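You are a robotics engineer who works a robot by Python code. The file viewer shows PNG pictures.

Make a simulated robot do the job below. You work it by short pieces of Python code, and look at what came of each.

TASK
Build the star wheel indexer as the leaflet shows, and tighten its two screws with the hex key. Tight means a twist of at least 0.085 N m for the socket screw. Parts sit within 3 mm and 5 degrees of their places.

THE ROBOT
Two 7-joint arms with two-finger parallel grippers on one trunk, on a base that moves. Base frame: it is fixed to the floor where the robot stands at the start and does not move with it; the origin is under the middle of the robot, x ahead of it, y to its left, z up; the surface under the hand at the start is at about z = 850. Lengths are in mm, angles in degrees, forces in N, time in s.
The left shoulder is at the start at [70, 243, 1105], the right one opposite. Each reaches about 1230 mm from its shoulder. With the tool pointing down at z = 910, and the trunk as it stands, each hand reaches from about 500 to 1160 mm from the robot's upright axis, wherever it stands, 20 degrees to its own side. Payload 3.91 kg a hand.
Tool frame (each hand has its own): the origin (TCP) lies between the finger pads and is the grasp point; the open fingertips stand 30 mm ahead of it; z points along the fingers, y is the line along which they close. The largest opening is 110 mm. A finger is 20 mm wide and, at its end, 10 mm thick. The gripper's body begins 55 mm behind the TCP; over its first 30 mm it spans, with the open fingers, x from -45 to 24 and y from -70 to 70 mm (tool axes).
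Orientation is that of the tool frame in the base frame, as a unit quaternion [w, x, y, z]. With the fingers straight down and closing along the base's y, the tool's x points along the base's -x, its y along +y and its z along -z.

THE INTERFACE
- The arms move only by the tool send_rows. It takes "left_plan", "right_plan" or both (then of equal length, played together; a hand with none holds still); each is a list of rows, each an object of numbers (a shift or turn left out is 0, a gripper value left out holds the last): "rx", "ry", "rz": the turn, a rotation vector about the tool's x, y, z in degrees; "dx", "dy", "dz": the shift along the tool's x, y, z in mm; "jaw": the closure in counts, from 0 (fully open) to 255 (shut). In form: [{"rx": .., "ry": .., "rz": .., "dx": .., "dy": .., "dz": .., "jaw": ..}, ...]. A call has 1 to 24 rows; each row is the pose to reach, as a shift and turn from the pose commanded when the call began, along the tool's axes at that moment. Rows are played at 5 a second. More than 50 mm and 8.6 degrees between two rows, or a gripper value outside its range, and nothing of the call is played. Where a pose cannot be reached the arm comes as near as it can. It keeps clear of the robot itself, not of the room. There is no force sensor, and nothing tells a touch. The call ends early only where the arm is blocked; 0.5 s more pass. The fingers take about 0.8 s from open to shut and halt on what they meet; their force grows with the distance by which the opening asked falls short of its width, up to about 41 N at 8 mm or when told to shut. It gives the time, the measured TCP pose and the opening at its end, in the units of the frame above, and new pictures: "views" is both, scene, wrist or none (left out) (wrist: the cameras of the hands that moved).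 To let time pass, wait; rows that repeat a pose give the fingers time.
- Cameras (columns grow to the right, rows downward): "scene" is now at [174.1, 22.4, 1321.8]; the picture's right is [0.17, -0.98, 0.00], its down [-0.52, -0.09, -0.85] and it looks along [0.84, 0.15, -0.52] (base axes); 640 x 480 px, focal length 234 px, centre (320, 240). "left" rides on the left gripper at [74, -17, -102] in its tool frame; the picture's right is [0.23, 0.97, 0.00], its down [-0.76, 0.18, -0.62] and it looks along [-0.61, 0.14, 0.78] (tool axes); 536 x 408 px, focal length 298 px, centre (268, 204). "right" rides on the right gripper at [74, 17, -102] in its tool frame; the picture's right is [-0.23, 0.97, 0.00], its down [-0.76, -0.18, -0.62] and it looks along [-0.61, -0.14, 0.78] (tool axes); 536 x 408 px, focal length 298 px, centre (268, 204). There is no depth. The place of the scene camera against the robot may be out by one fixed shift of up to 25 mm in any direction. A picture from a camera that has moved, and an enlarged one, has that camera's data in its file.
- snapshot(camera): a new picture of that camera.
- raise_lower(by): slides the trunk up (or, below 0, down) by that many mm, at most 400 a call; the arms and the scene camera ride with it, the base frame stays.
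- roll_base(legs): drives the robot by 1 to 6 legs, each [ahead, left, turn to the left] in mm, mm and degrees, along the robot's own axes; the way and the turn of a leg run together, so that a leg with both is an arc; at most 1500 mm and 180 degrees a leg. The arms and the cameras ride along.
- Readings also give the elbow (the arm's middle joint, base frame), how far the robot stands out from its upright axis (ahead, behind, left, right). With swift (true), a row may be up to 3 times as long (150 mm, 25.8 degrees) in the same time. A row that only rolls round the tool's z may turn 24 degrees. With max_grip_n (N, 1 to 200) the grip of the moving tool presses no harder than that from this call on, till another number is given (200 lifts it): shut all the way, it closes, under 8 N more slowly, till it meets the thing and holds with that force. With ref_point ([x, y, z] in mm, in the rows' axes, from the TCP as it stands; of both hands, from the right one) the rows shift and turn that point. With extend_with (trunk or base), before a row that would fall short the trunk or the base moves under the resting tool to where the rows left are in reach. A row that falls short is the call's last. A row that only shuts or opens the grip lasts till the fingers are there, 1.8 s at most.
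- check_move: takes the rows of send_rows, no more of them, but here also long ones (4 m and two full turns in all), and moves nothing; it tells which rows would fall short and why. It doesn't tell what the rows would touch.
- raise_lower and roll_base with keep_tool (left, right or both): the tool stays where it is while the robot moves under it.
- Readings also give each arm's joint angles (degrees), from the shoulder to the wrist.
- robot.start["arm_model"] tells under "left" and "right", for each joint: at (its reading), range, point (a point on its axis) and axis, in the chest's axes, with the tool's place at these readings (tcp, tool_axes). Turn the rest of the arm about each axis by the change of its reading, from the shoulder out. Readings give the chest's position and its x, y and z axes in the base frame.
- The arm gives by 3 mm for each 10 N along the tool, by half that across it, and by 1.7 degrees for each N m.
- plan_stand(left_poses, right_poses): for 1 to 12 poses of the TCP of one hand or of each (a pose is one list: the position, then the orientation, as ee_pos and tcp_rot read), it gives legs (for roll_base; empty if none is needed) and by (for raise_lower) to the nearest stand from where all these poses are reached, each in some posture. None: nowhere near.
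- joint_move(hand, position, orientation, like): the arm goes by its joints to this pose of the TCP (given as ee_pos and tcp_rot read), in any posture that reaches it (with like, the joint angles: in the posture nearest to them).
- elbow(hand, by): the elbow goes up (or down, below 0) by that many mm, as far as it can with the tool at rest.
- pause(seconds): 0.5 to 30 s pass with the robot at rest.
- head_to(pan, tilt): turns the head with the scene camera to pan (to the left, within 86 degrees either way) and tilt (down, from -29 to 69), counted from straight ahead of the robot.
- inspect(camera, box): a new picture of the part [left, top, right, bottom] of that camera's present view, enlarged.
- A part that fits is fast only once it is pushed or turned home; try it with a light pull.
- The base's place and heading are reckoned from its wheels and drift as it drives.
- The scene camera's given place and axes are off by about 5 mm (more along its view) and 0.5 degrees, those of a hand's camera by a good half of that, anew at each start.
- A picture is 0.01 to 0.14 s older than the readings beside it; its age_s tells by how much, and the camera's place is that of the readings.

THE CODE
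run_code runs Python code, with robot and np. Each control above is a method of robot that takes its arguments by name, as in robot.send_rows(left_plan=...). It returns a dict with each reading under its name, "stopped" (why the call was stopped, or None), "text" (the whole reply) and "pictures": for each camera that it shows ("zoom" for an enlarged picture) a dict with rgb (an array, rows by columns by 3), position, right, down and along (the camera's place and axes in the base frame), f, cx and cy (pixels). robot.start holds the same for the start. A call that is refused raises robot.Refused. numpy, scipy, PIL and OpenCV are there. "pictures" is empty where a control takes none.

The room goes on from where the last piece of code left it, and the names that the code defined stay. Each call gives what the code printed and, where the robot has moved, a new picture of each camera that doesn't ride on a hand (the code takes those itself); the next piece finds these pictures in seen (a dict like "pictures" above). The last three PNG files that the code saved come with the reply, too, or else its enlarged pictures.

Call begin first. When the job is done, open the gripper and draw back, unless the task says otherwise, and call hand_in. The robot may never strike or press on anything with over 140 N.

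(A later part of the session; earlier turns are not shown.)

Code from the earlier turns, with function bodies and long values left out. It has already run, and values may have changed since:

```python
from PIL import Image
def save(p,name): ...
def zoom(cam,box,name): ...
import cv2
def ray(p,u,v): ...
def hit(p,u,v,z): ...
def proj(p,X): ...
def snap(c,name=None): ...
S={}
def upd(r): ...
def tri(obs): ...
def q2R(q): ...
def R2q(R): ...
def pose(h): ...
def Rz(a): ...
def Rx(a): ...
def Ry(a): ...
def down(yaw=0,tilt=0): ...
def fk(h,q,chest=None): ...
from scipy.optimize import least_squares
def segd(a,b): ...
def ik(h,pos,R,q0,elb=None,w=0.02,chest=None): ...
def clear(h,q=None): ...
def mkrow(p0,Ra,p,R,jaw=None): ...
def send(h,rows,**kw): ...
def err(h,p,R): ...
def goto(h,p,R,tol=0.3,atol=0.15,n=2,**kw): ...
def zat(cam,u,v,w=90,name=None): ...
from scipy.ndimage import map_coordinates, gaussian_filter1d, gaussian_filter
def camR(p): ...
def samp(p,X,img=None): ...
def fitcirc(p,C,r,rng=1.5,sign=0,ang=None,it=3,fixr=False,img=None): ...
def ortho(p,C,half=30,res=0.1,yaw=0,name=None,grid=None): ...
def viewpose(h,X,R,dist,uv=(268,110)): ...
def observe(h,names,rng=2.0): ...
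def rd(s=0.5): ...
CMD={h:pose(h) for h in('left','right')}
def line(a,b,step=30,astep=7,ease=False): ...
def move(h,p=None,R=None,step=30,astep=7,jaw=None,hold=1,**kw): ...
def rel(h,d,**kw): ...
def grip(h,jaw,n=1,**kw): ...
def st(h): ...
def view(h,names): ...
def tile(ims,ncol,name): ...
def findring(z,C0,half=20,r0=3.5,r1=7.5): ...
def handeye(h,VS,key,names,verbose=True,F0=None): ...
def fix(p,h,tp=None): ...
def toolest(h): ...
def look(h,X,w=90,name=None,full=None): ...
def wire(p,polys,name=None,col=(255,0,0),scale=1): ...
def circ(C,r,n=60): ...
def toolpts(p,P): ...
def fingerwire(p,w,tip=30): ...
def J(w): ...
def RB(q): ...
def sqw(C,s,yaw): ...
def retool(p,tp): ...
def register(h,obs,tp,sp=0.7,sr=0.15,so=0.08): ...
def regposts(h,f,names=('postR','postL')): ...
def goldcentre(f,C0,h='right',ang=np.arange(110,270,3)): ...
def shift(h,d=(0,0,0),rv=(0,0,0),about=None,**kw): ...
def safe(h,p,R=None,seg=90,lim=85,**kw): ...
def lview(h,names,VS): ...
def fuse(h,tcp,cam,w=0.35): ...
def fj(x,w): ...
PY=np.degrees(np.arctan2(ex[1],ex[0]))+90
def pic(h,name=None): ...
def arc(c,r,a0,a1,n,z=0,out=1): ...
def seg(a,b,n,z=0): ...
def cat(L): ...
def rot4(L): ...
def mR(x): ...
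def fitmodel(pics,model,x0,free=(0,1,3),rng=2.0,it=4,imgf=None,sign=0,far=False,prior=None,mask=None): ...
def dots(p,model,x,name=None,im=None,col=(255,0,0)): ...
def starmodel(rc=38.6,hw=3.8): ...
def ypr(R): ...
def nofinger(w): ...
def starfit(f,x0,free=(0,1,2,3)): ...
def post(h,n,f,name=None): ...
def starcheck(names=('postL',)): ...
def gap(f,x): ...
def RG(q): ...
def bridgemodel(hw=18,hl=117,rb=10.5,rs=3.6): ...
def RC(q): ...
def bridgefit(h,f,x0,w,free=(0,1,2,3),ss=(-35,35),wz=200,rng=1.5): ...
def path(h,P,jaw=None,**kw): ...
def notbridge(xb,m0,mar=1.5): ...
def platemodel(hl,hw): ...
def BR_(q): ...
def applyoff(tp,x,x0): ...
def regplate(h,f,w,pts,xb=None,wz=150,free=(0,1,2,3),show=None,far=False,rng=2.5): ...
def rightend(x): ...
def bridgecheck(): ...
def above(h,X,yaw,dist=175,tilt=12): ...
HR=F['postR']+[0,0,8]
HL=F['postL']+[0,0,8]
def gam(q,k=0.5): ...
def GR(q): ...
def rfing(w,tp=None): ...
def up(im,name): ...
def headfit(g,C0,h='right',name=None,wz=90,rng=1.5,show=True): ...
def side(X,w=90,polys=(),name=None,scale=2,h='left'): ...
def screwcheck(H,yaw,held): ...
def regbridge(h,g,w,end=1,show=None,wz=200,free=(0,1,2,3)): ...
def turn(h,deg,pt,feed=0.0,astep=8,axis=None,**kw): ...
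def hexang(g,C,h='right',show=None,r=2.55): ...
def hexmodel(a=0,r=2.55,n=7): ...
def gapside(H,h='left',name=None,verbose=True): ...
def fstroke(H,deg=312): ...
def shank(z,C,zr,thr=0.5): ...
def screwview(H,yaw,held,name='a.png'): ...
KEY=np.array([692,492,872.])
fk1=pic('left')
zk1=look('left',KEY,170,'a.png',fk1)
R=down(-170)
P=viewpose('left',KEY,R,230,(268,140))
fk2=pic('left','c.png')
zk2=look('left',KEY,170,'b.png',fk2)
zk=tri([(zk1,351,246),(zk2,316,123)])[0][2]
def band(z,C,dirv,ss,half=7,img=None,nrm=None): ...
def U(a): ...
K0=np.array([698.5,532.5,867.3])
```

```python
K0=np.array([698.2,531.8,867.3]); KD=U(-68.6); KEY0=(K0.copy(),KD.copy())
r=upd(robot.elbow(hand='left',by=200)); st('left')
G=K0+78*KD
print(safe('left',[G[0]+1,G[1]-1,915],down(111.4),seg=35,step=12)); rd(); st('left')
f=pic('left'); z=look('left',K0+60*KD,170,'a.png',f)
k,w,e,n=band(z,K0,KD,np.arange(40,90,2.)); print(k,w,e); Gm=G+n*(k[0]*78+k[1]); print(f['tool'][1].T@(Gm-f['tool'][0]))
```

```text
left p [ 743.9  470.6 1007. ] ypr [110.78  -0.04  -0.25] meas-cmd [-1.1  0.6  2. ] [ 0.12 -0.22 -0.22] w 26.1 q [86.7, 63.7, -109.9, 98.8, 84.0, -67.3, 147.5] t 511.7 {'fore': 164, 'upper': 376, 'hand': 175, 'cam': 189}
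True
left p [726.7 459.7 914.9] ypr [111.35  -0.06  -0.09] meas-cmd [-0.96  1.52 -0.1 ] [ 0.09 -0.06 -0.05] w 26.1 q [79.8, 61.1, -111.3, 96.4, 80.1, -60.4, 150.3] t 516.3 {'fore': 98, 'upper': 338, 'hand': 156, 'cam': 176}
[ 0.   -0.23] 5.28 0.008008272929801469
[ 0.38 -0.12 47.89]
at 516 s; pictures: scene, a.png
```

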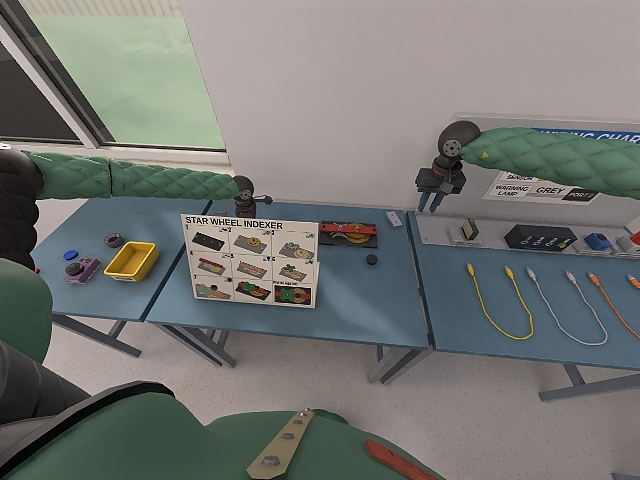

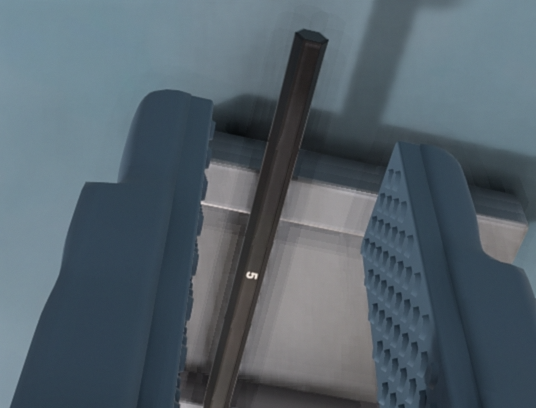

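```python
r=upd(robot.elbow(hand='left',by=80)); st('left')
shift('left',[0,0,-25.5],step=6); rd(); st('left')
f=pic('left'); z=look('left',K0+70*KD,170,full=f)
k,w,e,n=band(z,K0,KD,np.arange(62,90,2.)); Gm=G+n*(k[0]*78+k[1]); d=f['tool'][1].T@(Gm-f['tool'][0]); print(k,d)
if abs(d[1])>0.4: shift('left',CMD['left'][1]@[0,d[1]*.8,0])
KEYCMD=(CMD['left'][0].copy(),CMD['left'][1].copy())
grip('left',J(12)); grip('left',255,max_grip_n=30); rd(); st('left'); KEYPOSE=pose('left')
z0=look('left',K0+60*KD,200)
shift('left',[0,0,50],step=8); rd(); st('left')
f=pic('left','b.png'); z=look('left',K0+60*KD+[0,0,50],200,full=f); tile([gam(z0,.7)['rgb'],gam(z,.7)['rgb']],2,'a.png')
```

```text
left p [727.2 459.8 915. ] ypr [111.35   0.     0.  ] meas-cmd [-0.46  1.62 -0.  ] [-0.   -0.   -0.05] w 26.1 q [90.4, 57.9, -126.5, 96.3, 85.0, -53.6, 151.4] t 517.6 {'fore': 113, 'upper': 356, 'hand': 157, 'cam': 176}
left p [726.6 458.6 890.9] ypr [111.35  -0.06  -0.09] meas-cmd [-1.06  0.42  1.4 ] [ 0.09 -0.06 -0.05] w 26.1 q [86.6, 57.8, -123.7, 94.7, 83.5, -53.3, 151.2] t 520.2 {'fore': 95, 'upper': 337, 'hand': 158, 'cam': 183}
[-0.   -0.57] [ 0.3   0.06 23.5 ]
left p [727.2 458.5 890.5] ypr [111.35  -0.28   0.19] meas-cmd [-0.46  0.32  1.  ] [ 0.19  0.28 -0.05] w 4.5 q [86.6, 57.6, -123.7, 94.7, 83.7, -53.7, 151.1] t 522.2 {'fore': 96, 'upper': 336, 'hand': 159, 'cam': 183}
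left p [726.3 458.1 942.1] ypr [111.35  -0.28   0.19] meas-cmd [-1.36 -0.08  2.6 ] [ 0.19  0.28 -0.05] w 4.5 q [89.7, 60.2, -121.8, 98.1, 84.1, -58.2, 151.1] t 524.8 {'fore': 123, 'upper': 364, 'hand': 157, 'cam': 172}
at 525 s; pictures: scene, b.png, a.png
```

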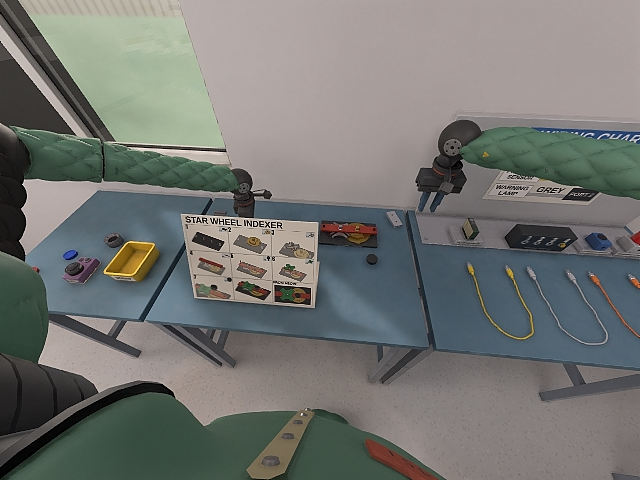

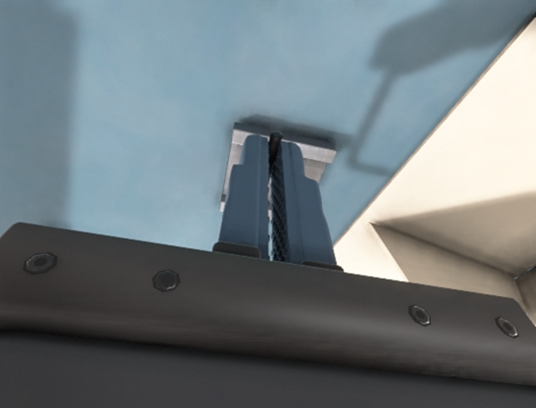

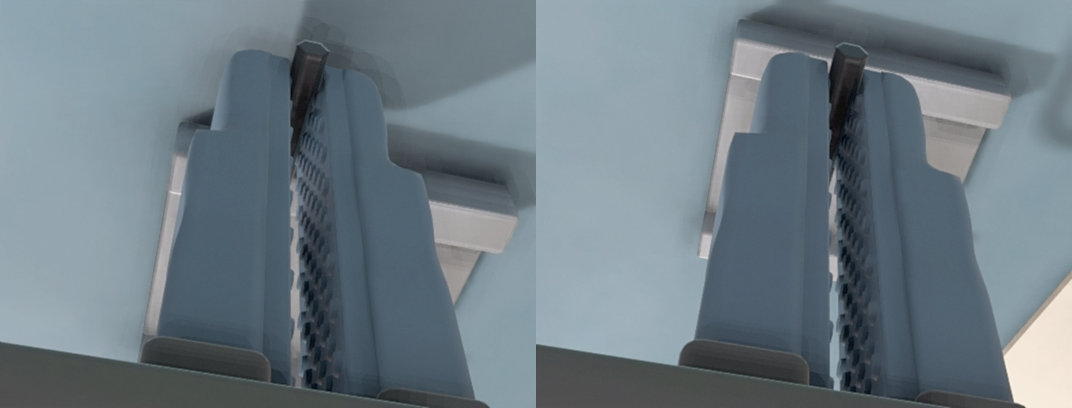

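```python
print(safe('left',[770,440,1150],down(60)));st('left')
for yaw in (-50,-65,-80):
  for P in ([770,0,1230],[740,40,1280]):
    RL=down(yaw,-90); q0=np.array(S['left_joint angles']); cur=CMD['left']
    for a,b in line(cur,(np.array([780,250,1280.]),down(yaw)),60,15)+line((np.array([780,250,1280.]),down(yaw)),(np.array(P,float),RL),40,10):
        q0,e,pts=ik('left',a,b,q0)
    Kc=np.array(P)+RL@[-77.7,0,23.3]
    qr,er,ptr=ik('right',Kc+[0,0,5],down(yaw-90),np.array(S['right_joint angles'])+[0,0,0,0,0,0,150])
    print(yaw,P,q0,round(e,1),clear('left',q0),pts[3],'|',qr,round(er,1),ptr[3])
```

```text
True
left p [ 770.2  441.2 1150. ] ypr [60.16  0.    0.  ] meas-cmd [ 0.2  1.2 -0. ] [0.   0.   0.16] w 4.5 q [104.7, 61.6, -117.3, 101.3, 93.8, -74.4, 97.8] t 529.3 {'fore': 288, 'upper': 430, 'hand': 200, 'cam': 208}
-50 [770, 0, 1230] [ 46.88  40.69 -59.86 116.31  11.79 -18.36  47.71] 0.0 {'fore': 89, 'upper': 138, 'hand': 122, 'cam': 83} [ 401.67  572.24 1141.78] | [ 98.12  28.48 -92.17  96.46 -82.8   90.88  27.91] 0.0 [ 563.14 -466.33 1490.43]
-50 [740, 40, 1280] [ 50.19  47.26 -60.   122.72  14.15 -20.06  51.27] 0.0 {'fore': 138, 'upper': 181, 'hand': 167, 'cam': 98} [ 386.33  619.36 1186.95] | [101.2   25.61 -90.42  97.7  -79.47  93.01  32.34] 0.0 [ 569.05 -441.36 1519.76]
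-65 [770, 0, 1230] [ 72.86  46.27 -90.27 111.36  82.95   7.51  -8.67] 0.0 {'fore': 139, 'upper': 214, 'hand': 141, 'cam': 104} [ 457.32  609.12 1304.47] | [ 98.6   29.01 -92.74  97.38 -82.44  90.46  43.23] 0.0 [ 560.52 -470.9  1493.87]
-65 [740, 40, 1280] [ 78.21  52.37 -92.28 117.63  87.3    7.02  -9.13] 0.0 {'fore': 176, 'upper': 275, 'hand': 176, 'cam': 114} [ 426.23  649.62 1347.83] | [101.91  26.12 -91.22  98.62 -78.9   92.36  47.62] 0.0 [ 566.15 -445.84 1525.02]
-80 [770, 0, 1230] [ 52.66  41.18 -61.91 105.09 137.16 -26.04 -71.5 ] 0.0 {'fore': 87, 'upper': 134, 'hand': 173, 'cam': 137} [ 425.73  575.43 1176.69] | [ 99.14  29.42 -93.36  98.32 -82.04  89.98  58.67] 0.0 [ 558.22 -474.47 1497.78]
-80 [740, 40, 1280] [ 55.91  47.72 -62.67 111.37 140.56 -24.76 -69.38] 0.0 {'fore': 135, 'upper': 182, 'hand': 197, 'cam': 140} [ 405.45  621.96 1219.32] | [102.71  26.5  -92.12  99.54 -78.28  91.63  63.  ] 0.0 [ 563.44 -449.2  1531.03]
at 529 s; pictures: scene
```

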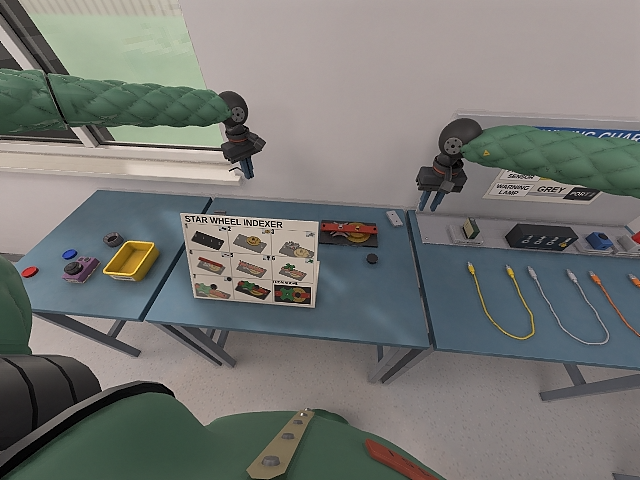

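```python
RL=down(-80,-55); PL=np.array([760,90,1230.])
RR=np.c_[RL[:,1],RL[:,2],RL[:,0]]
Kc=PL+RL@[-77.7,0,23.3]; PRh=Kc-RR@[0,0,0]; print(Kc,RR)
qr,er,ptr=ik('right',PRh-RR@[0,0,80],RR,np.array(S['right_joint angles'])+[0,0,0,0,0,0,170]); print(qr,er,ptr[3])
print(safe('left',[780,330,1250],down(-10)),safe('left',[780,260,1260],down(-80))); st('left')
print(safe('left',PL,RL,seg=50)); st('left'); print(S['left_elbow'])
```

```text
[ 771.05   27.31 1280.28] [[ 0.98  0.14 -0.1 ]
 [ 0.17 -0.81  0.56]
 [ 0.   -0.57 -0.82]]
[ 88.86  37.15 -79.92  98.36 -67.4   72.13  49.44] 0.0021963546347711677 [ 527.86 -538.57 1419.75]
True True
left p [ 779.3  258.8 1259.6] ypr [-80.18   0.48   0.04] meas-cmd [-0.7 -1.2 -0.4] [ 0.48  0.04 -0.18] w 4.5 q [106.0, 49.5, -107.0, 104.5, 98.3, -83.1, -27.2] t 536.9 {'fore': 373, 'upper': 415, 'hand': 232, 'cam': 309}
True
left p [ 760.7   88.5 1228.7] ypr [-79.84 -54.65  -0.23] meas-cmd [ 0.7 -1.5 -1.3] [ 0.33  0.19 -0.03] w 4.5 q [83.8, 52.1, -90.8, 110.5, 113.9, -36.8, -37.4] t 540.6 {'fore': 252, 'upper': 304, 'hand': 197, 'cam': 175}
[429.8, 647.1, 1388.5]
at 541 s; pictures: scene
```

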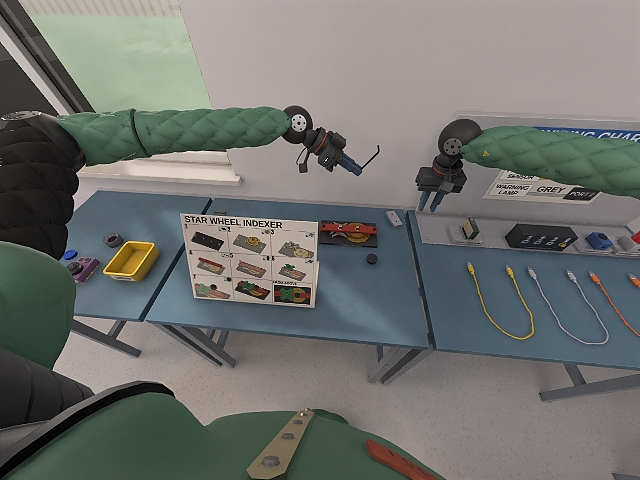

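```python
grip('right',J(30))
move('right',[780,-170,1330],down(10)); turn('right',-180,[0,0,0],astep=20); st('right')
Ppre=Kc-RR@[0,0,90]; print(Ppre)
move('right',Ppre+[0,-50,20],RR); move('right',Ppre,RR,step=15); rd(); st('right')
def keyworld():
    P,R=pose('left'); return P+R@[-77.7,0,23.3],R[:,0],R[:,1]
def keywire(K,dl,ds,L=92.4): return [[K+33*ds,K+8*ds,K+2.3*(ds+dl),K+8*dl,K+L*dl]]
g=pic('right','b.png'); K,dl,ds=keyworld(); z=look('right',K+10*ds+20*dl,160,full=g); wire(z,keywire(K,dl,ds),'a.png',scale=2);
```

```text
right p [ 778.7 -168.3 1330.4] ypr [-170.24    0.24   -0.09] meas-cmd [-1.3  1.7  0.4] [ 0.13 -0.22 -0.24] w 29.7 q [105.8, 42.7, -99.5, 103.3, -79.0, 88.1, 49.7] t 546.6 {'fore': 549, 'upper': 733, 'hand': 424, 'cam': 507}
[ 780.02  -23.52 1354.01]
right p [ 779.7  -24.2 1356.2] ypr [-170.2     0.21  -35.03] meas-cmd [-0.32 -0.68  2.19] [ 0.07 -0.2  -0.2 ] w 29.7 q [95.7, 38.8, -87.6, 100.2, -62.8, 67.4, 48.2] t 550.5 {'fore': 525, 'upper': 714, 'hand': 344, 'cam': 467}
at 551 s; pictures: scene, b.png, a.png
```

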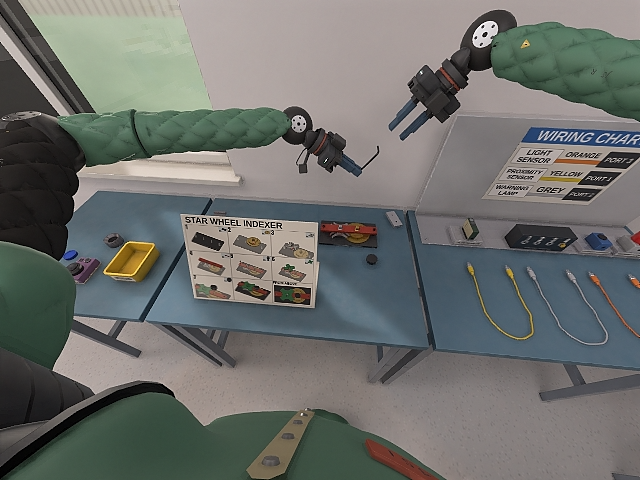

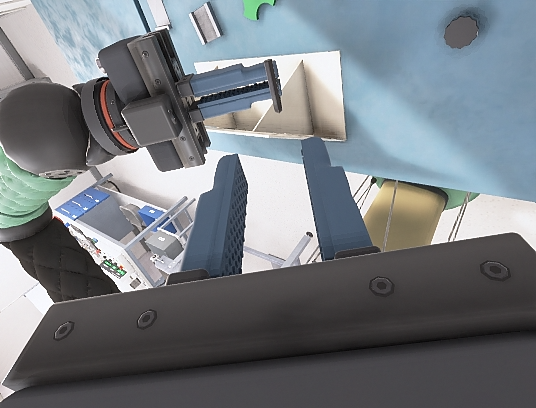

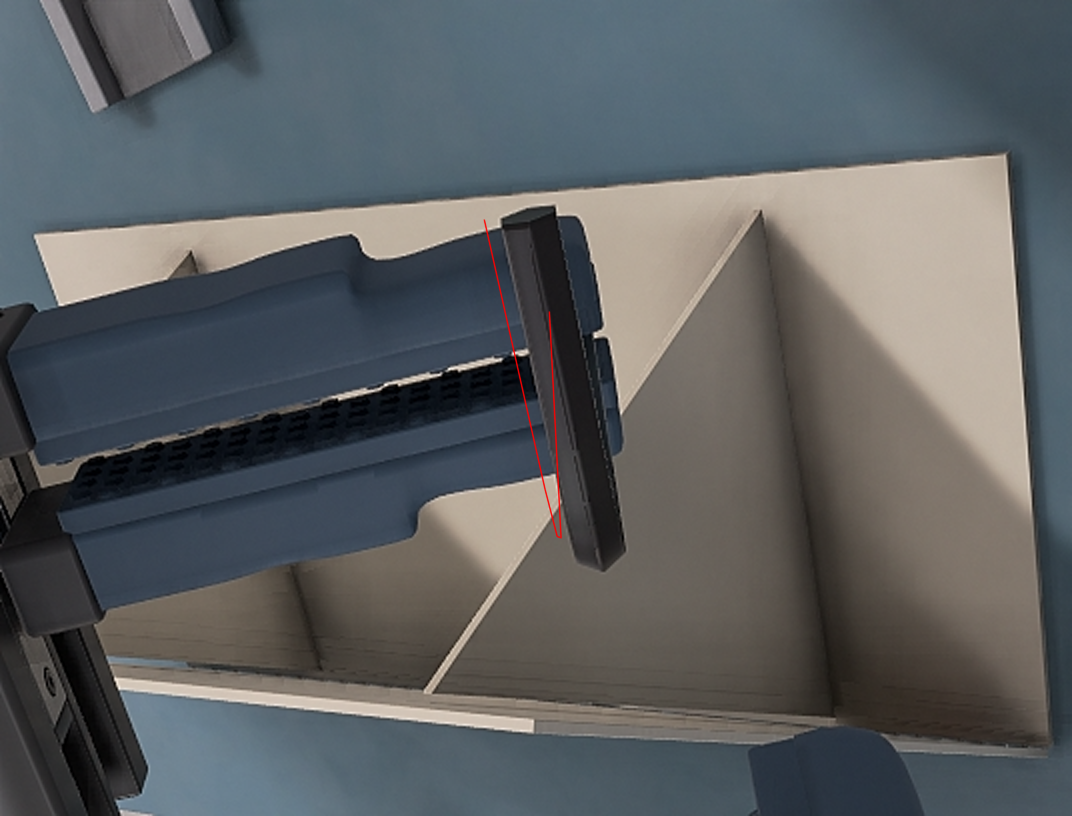

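```python
zr_=z
r=upd(robot.head_to(pan=5,tilt=35)); sc=snap('scene'); u,v=proj(sc,K+40*dl); zsn=zat('scene',u,v,107)
fl=dict(tool=pose('left')); wire(zsn,keywire(K,dl,ds)+fingerwire(fl,5),'a.png',scale=1.6); print(sc['position'])
```

```text
[ 178.1   11.1 1635.6]
at 552 s; pictures: scene, a.png
```

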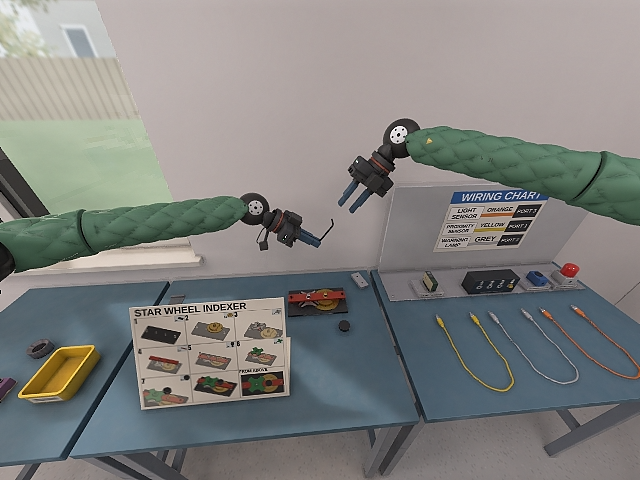

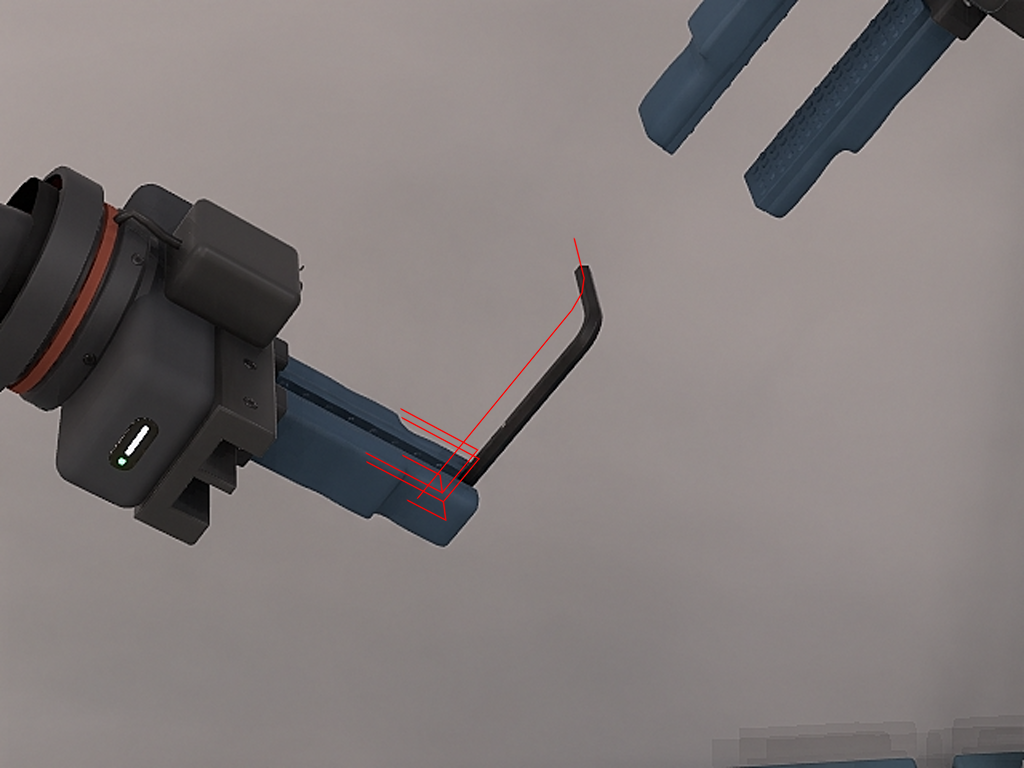

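```python
def keyside(g,K,dl,ds,name=None,ss=np.arange(12,31,1.),wz=130):
    z=retool(look('right',K+15*ds,wz,full=g),g['tool']); n=np.cross(dl,ds)
    k,w,e,n=band(z,K,ds,ss,half=9,nrm=n); print('  short arm: off',k,'w',w,'e',round(e,3),'slope deg',round(np.degrees(k[0]),2))
    K2=K+n*k[1]; P,R=g['tool']; print('  corner in tool',R.T@(K2-P))
    if name: wire(z,keywire(K2,dl,ds+n*k[0])+fingerwire(z,S['right_width']),name,scale=2)
    return K2,k
K2,k=keyside(g,K,dl,ds)
d=g['tool'][1].T@(K2-g['tool'][0])
shift('right',CMD['right'][1]@(d-[0,0,40]),step=10); rd()
g=pic('right'); K,dl,ds=keyworld(); K2,k=keyside(g,K,dl,ds,'a.png')
sc=snap('scene'); u,v=proj(sc,K+30*dl); zsn=zat('scene',u,v,107,'b.png')
```

```text
short arm: off [0.   6.27] w 4.76 e 0.034 slope deg 0.17
  corner in tool [ 0.88  7.68 92.07]
  short arm: off [0.01 3.54] w 5.08 e 0.021 slope deg 0.6
  corner in tool [ 1.06 -3.08 37.74]
at 555 s; pictures: scene, a.png, b.png
```

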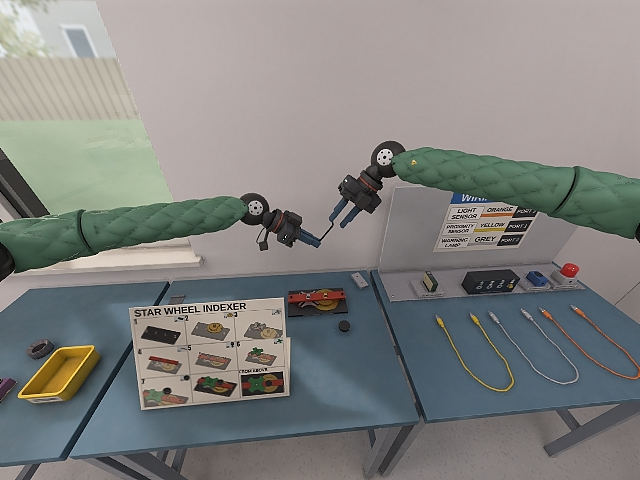

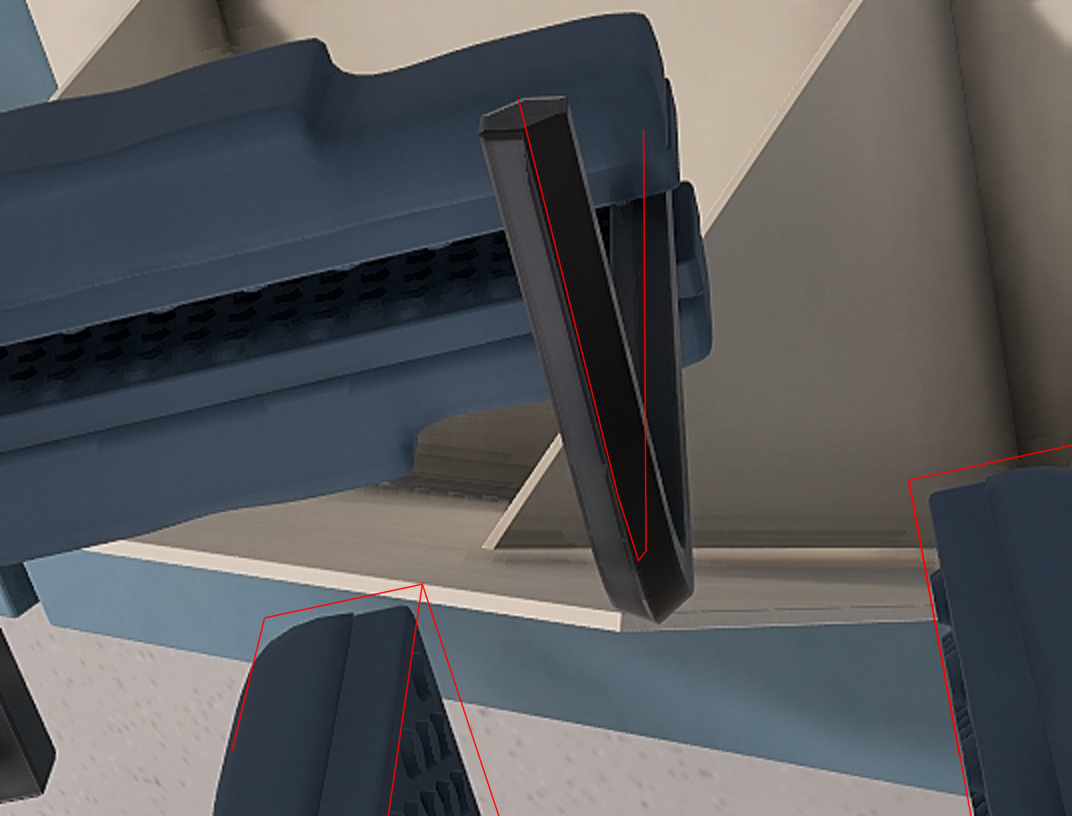

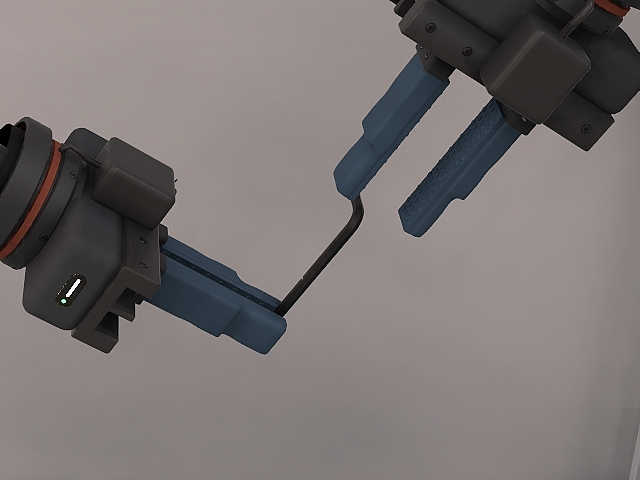

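```python
shift('right',CMD['right'][1]@[-0.5,-3.0,0],step=3); shift('right',CMD['right'][1]@[0,0,47],step=8); rd(); st('right')
g=pic('right'); K,dl,ds=keyworld(); K2,k=keyside(g,K+np.cross(dl,ds)*3.5,dl,ds,'a.png',wz=200)
z=look('right',K2+40*dl,160,full=g)
print(band(z,K2,dl,np.arange(30,62,2.),nrm=np.cross(dl,ds),half=6))
sc=snap('scene'); u,v=proj(sc,K+30*dl); zsn=zat('scene',u,v,107,'b.png')
```

```text
right p [ 769.6   28.2 1271.7] ypr [-170.12    0.34  -34.91] meas-cmd [-1.59 -0.53  1.52] [-0.03 -0.35 -0.12] w 29.7 q [91.5, 34.8, -90.9, 100.7, -68.2, 60.8, 50.4] t 557.9 {'fore': 430, 'upper': 693, 'hand': 256, 'cam': 381}
  short arm: off [0.   0.37] w 5.2 e 0.017 slope deg 0.2
  corner in tool [ 1.88  0.6  -7.59]
(array([-0.06,  2.86]), np.float64(4.88), np.float64(0.277115359883066), array([ 0.14, -0.8 , -0.58]))
at 558 s; pictures: scene, a.png, b.png
```

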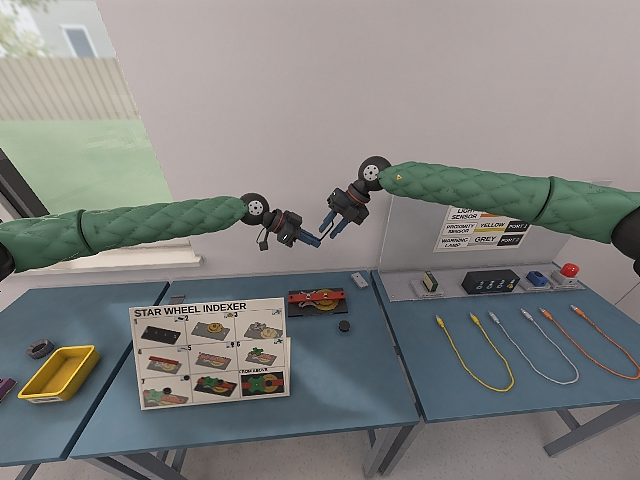

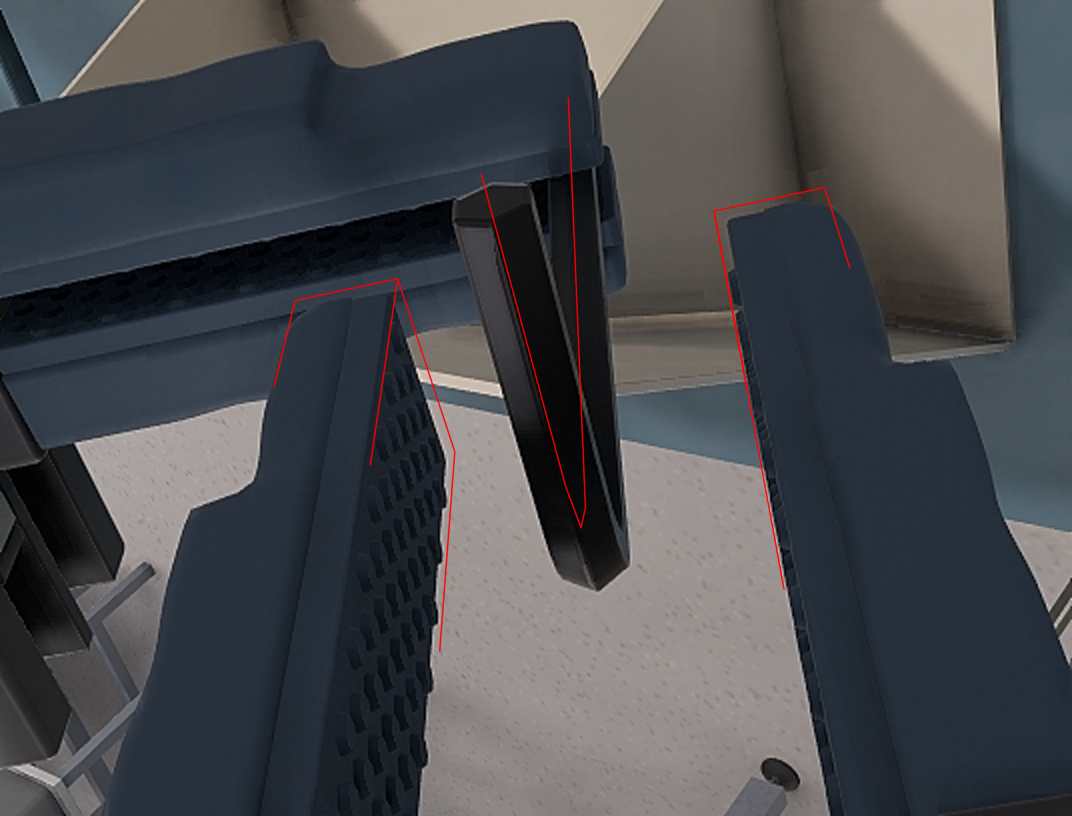

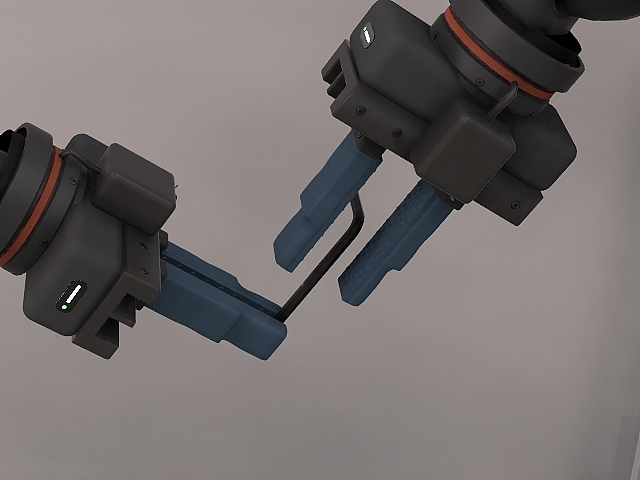

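```python
HAND=dict(L=(CMD['left'][0].copy(),CMD['left'][1].copy()),R=(CMD['right'][0].copy(),CMD['right'][1].copy()))
grip('right',J(11)); grip('right',255,max_grip_n=41); rd(); st('right'); st('left')
print('widths',S['right_width'],S['left_width'])
if 3<S['right_width']<6.5:
    grip('left',J(30)); rd()
    shift('left',CMD['left'][1]@[0,0,-45],step=10); rd()
g=pic('right'); z=look('right',toolpts(g,[8,0,30]),160,'a.png',g)
sc=snap('scene'); u,v=proj(sc,K+30*dl); zsn=zat('scene',u,v,107,'b.png'); st('right')
```

```text
right p [ 770.2   29.4 1272.1] ypr [-170.2     0.18  -34.67] meas-cmd [-0.99  0.67  1.92] [-0.29 -0.23 -0.2 ] w 4.5 q [91.6, 34.7, -91.0, 100.6, -68.1, 61.2, 50.5] t 560.4 {'fore': 430, 'upper': 693, 'hand': 256, 'cam': 381}
left p [ 760.4   89.9 1229.7] ypr [-80.03 -54.57  -0.21] meas-cmd [ 0.4 -0.1 -0.3] [ 0.4  0.2 -0.2] w 4.5 q [83.8, 52.1, -90.9, 110.5, 113.7, -36.8, -37.4] t 560.4 {'fore': 253, 'upper': 305, 'hand': 197, 'cam': 176}
widths 4.5 4.5
right p [ 770.1   29.5 1272.1] ypr [-170.2     0.18  -34.78] meas-cmd [-1.09  0.77  1.92] [-0.18 -0.22 -0.2 ] w 4.3 q [91.5, 34.7, -90.9, 100.6, -68.0, 61.1, 50.4] t 563.9 {'fore': 430, 'upper': 694, 'hand': 255, 'cam': 380}
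at 564 s; pictures: scene, a.png, b.png
```

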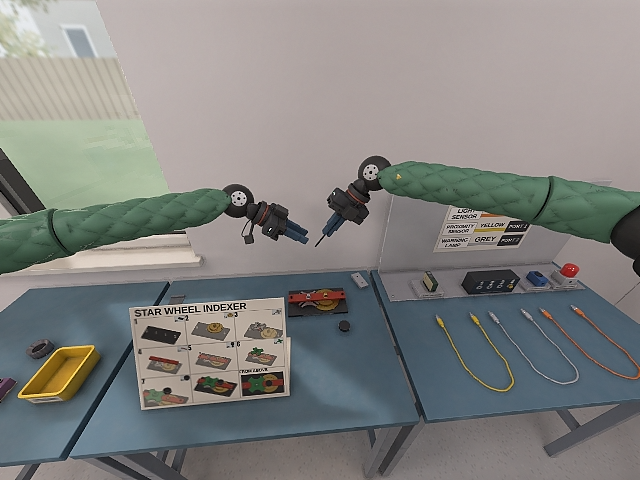

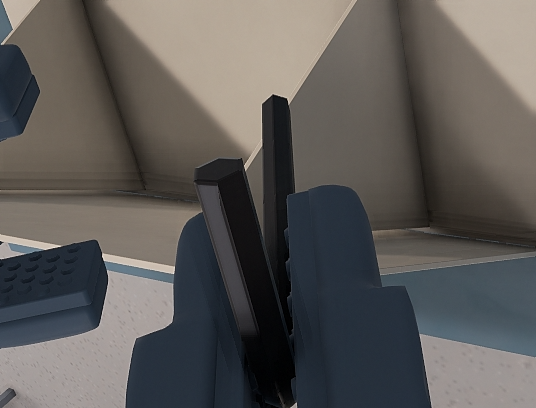

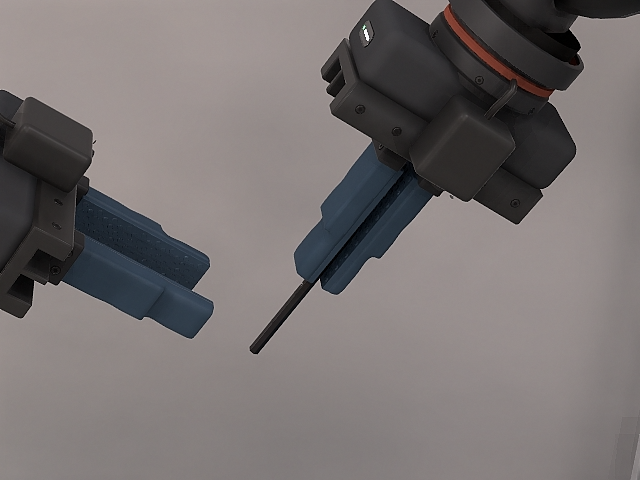

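```python
zkeyhand=z
grip('left',0)
RV=down(-97,-40); PV_L=viewpose('left',HL+[0,0,10],RV,380,(268,175)); PV_R=viewpose('left',HR+[0,0,10],RV,380,(268,175))
print(safe('left',[790,300,1200],down(-90,-45)),safe('left',[815,420,1080],RV))
r=upd(robot.elbow(hand='left',by=60))
print(safe('left',PV_L,RV)); st('left')
RK=Ry(0.25)@down(-170)
move('right',[790,20,1250],RK); print(safe('right',[820,120,1080],RK),safe('right',[HL[0],HL[1],1000],RK)); rd(); st('right')
g=pic('right'); z=look('right',toolpts(g,[0,0,90]),90,'a.png',g); zs_,_=side(toolpts(g,[0,0,62]),w=110,name='b.png',polys=rfing(4.5)+[toolpts(g,[[0,0,30],[0,0,83]])])
```

```text
True True
True
left p [814.7 429.3 986.4] ypr [-97.   -39.85   0.04] meas-cmd [-2.33  2.38  0.79] [ 0.15 -0.05  0.02] w 110.0 q [82.5, 56.5, -111.5, 77.7, 137.6, -59.3, -99.0] t 576.0 {'fore': 163, 'upper': 317, 'hand': 258, 'cam': 285}
True True
right p [ 819.3  183.2 1001.2] ypr [-170.13   -0.11   -0.01] meas-cmd [ 1.01 -0.77  1.2 ] [-0.01 -0.14 -0.13] w 4.3 q [86.8, 4.1, -111.2, 73.8, -87.5, 68.1, 60.1] t 584.7 {'fore': 207, 'upper': 479, 'hand': 201, 'cam': 275}
at 585 s; pictures: scene, a.png, b.png
```

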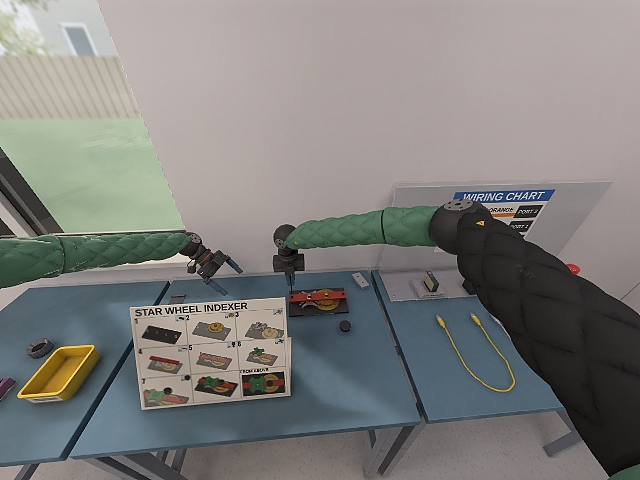

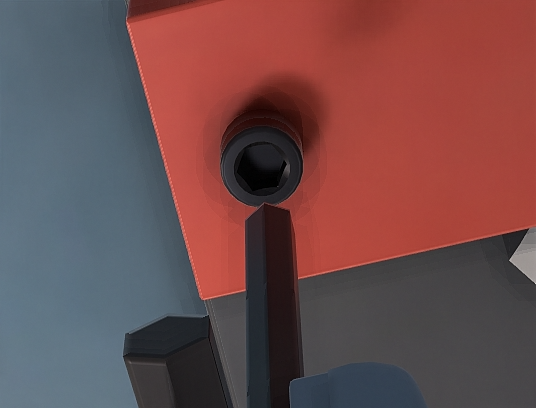

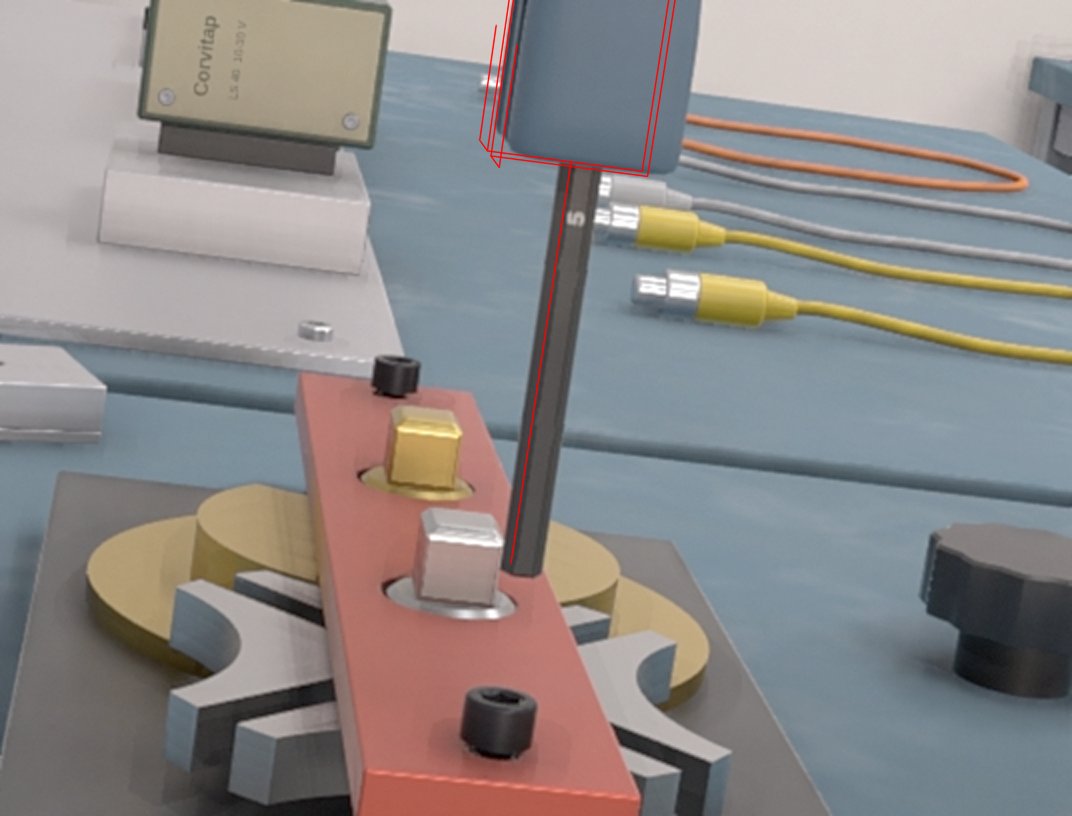

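```python
def intool(p,u,v,zt):
    o,d=ray(p,u,v); P,R=p['tool']; o=R.T@(o-P); d=R.T@d; return o+d*(zt-o[2])/d[2]
for zt in(83.5,84.5,85.5): print(intool(z,265,203.5,zt)-[2.75,0,0])
def socket(g,H,ztop,name=None):
    C0=np.array([H[0],H[1],ztop]); z=retool(look('right',C0,90,full=g),g['tool']); d=C0-z['position']; a0=np.degrees(np.arctan2(d[1],d[0]))
    angs=a0+np.r_[np.arange(-95,-35,4),np.arange(36,96,4)]
    C,r,e=fitcirc(z,C0,4.85,rng=2.5,ang=angs,img=RC(z),sign=1,fixr=True,it=5)
    im=ortho(gam(z,0.45),C,7,0.03); 
    return C,z,im
C,zs0,im=socket(g,HL,900.1); print(C); Image.fromarray(im).save('a.png')
```

```text
[ 0.14  0.06 83.5 ]
[-0.25 -0.01 84.5 ]
[-0.65 -0.09 85.5 ]
[818.65 183.35 900.1 ]
at 585 s; pictures: a.png
```

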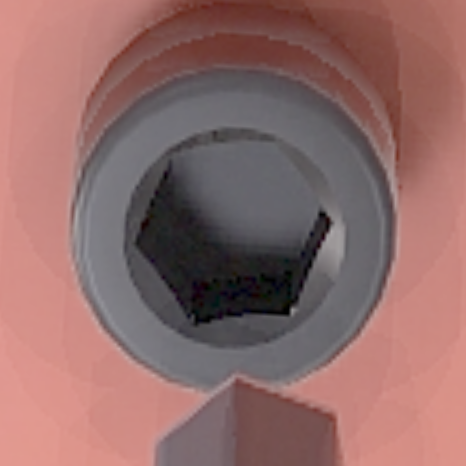

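```python
TIP=np.array([-0.25,0,84.5])
def hexfit(z,C):
    I=GR(z); best=(-1,)
    for dz in (0.5,0.7):
      for dx in np.arange(-0.3,0.31,0.1):
        for dy in np.arange(-0.3,0.31,0.1):
            for a in np.arange(0,60,1.):
                Pn,N=HEXM[int(a)]; P=Pn+C+[dx,dy,-dz]
                sc=np.mean(np.clip(samp(z,P+0.13*N,I)-samp(z,P-0.13*N,I),-5,25))
                if sc>best[0]: best=(sc,a,dx,dy,dz)
    return best
HEXM=[hexmodel(a+30,2.6,7) for a in range(60)]   # index = direction of a corner
def socket(g,H,ztop,name=None,hexa=True):
    C0=np.array([H[0],H[1],ztop]); z=retool(look('right',C0,90,full=g),g['tool']); d=C0-z['position']; a0=np.degrees(np.arctan2(d[1],d[0]))
    angs=a0+np.r_[np.arange(-95,-40,3),np.arange(42,96,3)]
    C,r,e=fitcirc(z,C0,4.9,rng=2.5,ang=angs,img=RC(z),sign=1,fixr=True,it=5)
    im=ortho(gam(z,0.45),C,7,0.03).copy(); a=None
    def px(P): return np.c_[233.3-(P[:,1]-C[1])/0.03,233.3-(P[:,0]-C[0])/0.03]
    for u,v in px(circ(C,4.9,40)): cv2.circle(im,(int(u),int(v)),1,(0,255,0),-1)
    if hexa:
        sc,a,dx,dy,dz=hexfit(z,C); P=HEXM[int(a)][0]+C+[dx,dy,-dz]; o=z['position']; P=o+(P-o)*((C[2]-o[2])/(P[:,2]-o[2]))[:,None]
        for u,v in px(P): cv2.circle(im,(int(u),int(v)),1,(255,255,0),-1)
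        print('  hex corner dir',a,'score',round(sc,1),round(dx,2),round(dy,2))
    return C,a,im
C,a,im0=socket(g,HL,900.1)
turn('right',205.5,TIP,astep=20); shift('right',[0,0,-10],step=4); rd(); st('right')
g=pic('right'); C,a,im=socket(g,HL,900.1); tipw=toolpts(g,TIP); print('screw-tip',C-tipw)
tile([im0,im,cv2.resize(gapside(HL+[0,0,4]),(466,466))],3,'a.png')
```

```text
hex corner dir 38.0 score 15.9 -0.3 0.0
right p [818.  184.5 991.4] ypr [35.38  0.33  0.1 ] meas-cmd [0.16 0.72 1.4 ] [-0.11  0.08 -0.12] w 4.3 q [84.1, 4.3, -108.6, 72.9, -90.4, 69.8, -145.8] t 589.3 {'fore': 200, 'upper': 468, 'hand': 201, 'cam': 139}
  hex corner dir 35.0 score 16.6 0.3 0.2
screw-tip [-0.11 -0.38 -6.33]
  elev 18.3
at 589 s; pictures: scene, a.png
```

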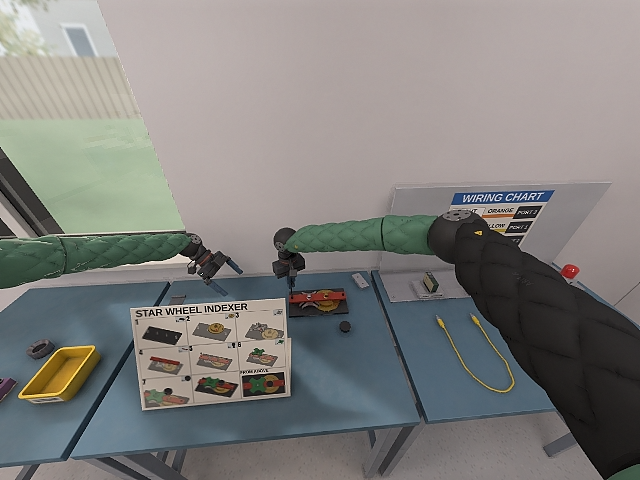

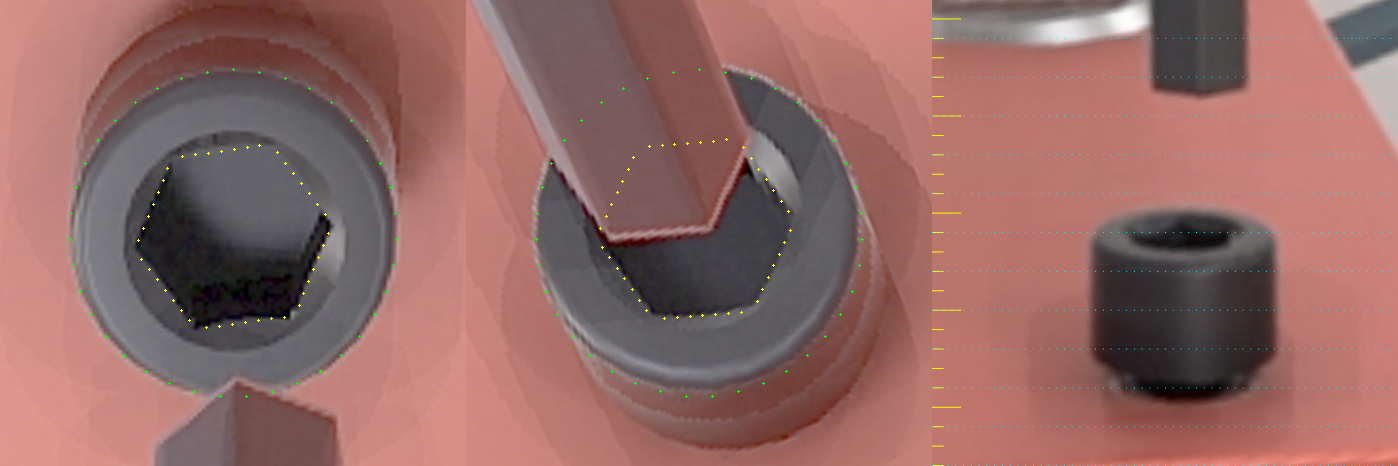

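```python
def vplane(z,H):
    d=H-z['position']; d[2]=0; d/=np.linalg.norm(d); return d,np.array([d[1],-d[0],0])
def bar(z,H,n,zs,wr,I,c0=0,cr=3.5):
    a=np.arange(-9,9,0.04); pr=np.mean([samp(z,np.array([H[0],H[1],zz])+a[:,None]*n,I) for zz in zs],0); G=gaussian_filter1d(pr,4,order=1); best=(-1e9,)
    for w in range(int(wr[0]/0.04),int(wr[1]/0.04)):
        sc=np.sqrt(np.clip(G[w:],0,None)*np.clip(-G[:-w],0,None)); c=(a[w:]+a[:-w])/2; sc=np.where(abs(c-c0)<cr,sc,-1); j=sc.argmax()
        if sc[j]>best[0]: best=(sc[j],c[j],w*0.04)
    return best[1],best[2]
def keyoff(H,ztop,name='a.png',hexa=False):
    g=pic('right'); C,a,im=socket(g,H,ztop,hexa=hexa); tipw=toolpts(g,TIP)
    d1,n1=vplane(g,C); l1=(C-tipw)@n1
    z=look('left',H+[0,0,12],90); d2,n2=vplane(z,H); I=RC(z)
    cs,ws=bar(z,H,n2,np.arange(ztop-5,ztop-2.5,0.25),(9.0,10.4),I)
    zt=max(tipw[2],ztop)+2.5
    ck,wk=bar(z,H,n2,np.arange(zt,zt+3,0.25),(4.5,6.1),I,cs)
    l2=cs-ck; d=np.r_[np.linalg.solve(np.array([n1[:2],n2[:2]]),[l1,l2]),0]
    print('  screw-key',d[:2],'lat',round(l1,2),round(l2,2),'w',ws,wk,'cond',round(abs(np.cross(n1,n2)[2]),2),'| mono',(C-tipw),'lag',round(g['tool'][0][2]-CMD['right'][0][2],2),'yaw',round(ypr(g['tool'][1])[0],1))
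    tile([im,cv2.resize(gapside(H+[0,0,4],verbose=False),(466,466))],2,name); return d,a
d,a=keyoff(HL,900.1)
shift('right',d+[0,0,-5.5],step=2); rd()
d,a=keyoff(HL,900.1)
```

```text
screw-key [0.78 0.03] lat 0.29 -0.78 w 9.56 4.96 cond 0.92 | mono [-0.12 -0.38 -6.33] lag 0.93 yaw 35.4
  screw-key [0.03 0.41] lat -0.36 -0.04 w 9.56 4.92 cond 0.92 | mono [-0.96 -0.05 -0.72] lag 0.81 yaw 35.4
at 591 s; pictures: scene, a.png
```

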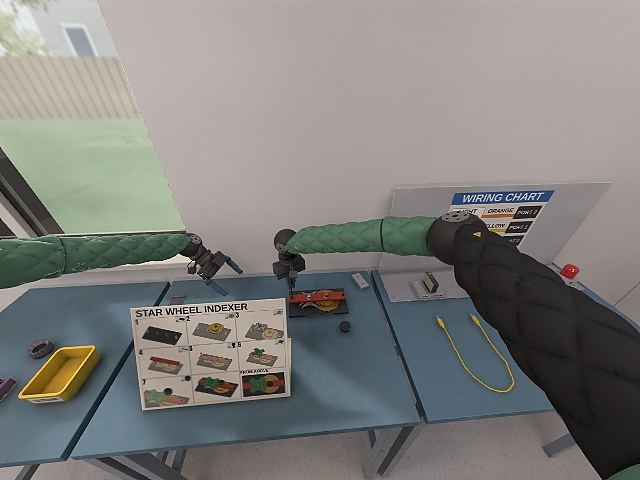

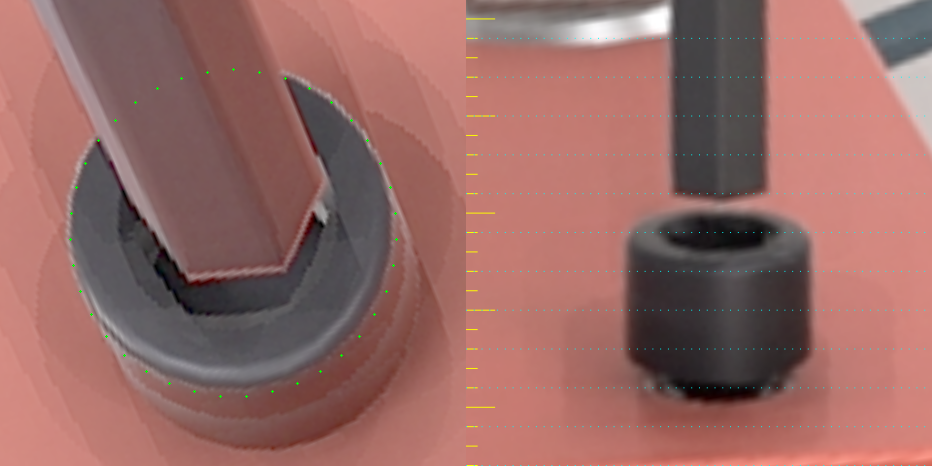

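```python
TIP=np.array([0.1,0.03,83.4])
shift('right',[0.0,0.3,-1.0],step=2); rd(); d,a=keyoff(HL,900.1,'b.png')
shift('right',d*0.6*(np.linalg.norm(d)>0.25)+[0,0,-0.5],step=2); shift('right',[0,0,-3.5],step=1); rd(); d,a=keyoff(HL,900.1,'a.png'); st('right')
```

```text
screw-key [-0.21 -0.53] lat 0.4 0.22 w 9.56 4.96 cond 0.92 | mono [-0.88 -0.84 -1.03] lag 1.02 yaw 35.4
  screw-key [ 0.14 -0.16] lat 0.2 -0.14 w 9.56 4.96 cond 0.92 | mono [-0.35 -0.38  2.38] lag 1.62 yaw 35.4
right p [818.2 184.4 981.4] ypr [35.38  0.25 -0.04] meas-cmd [-0.29  0.61  1.9 ] [-0.18 -0.07 -0.12] w 4.3 q [83.5, 4.1, -108.9, 72.3, -90.9, 69.3, -145.9] t 594.9 {'fore': 196, 'upper': 463, 'hand': 202, 'cam': 140}
at 595 s; pictures: scene, b.png, a.png
```

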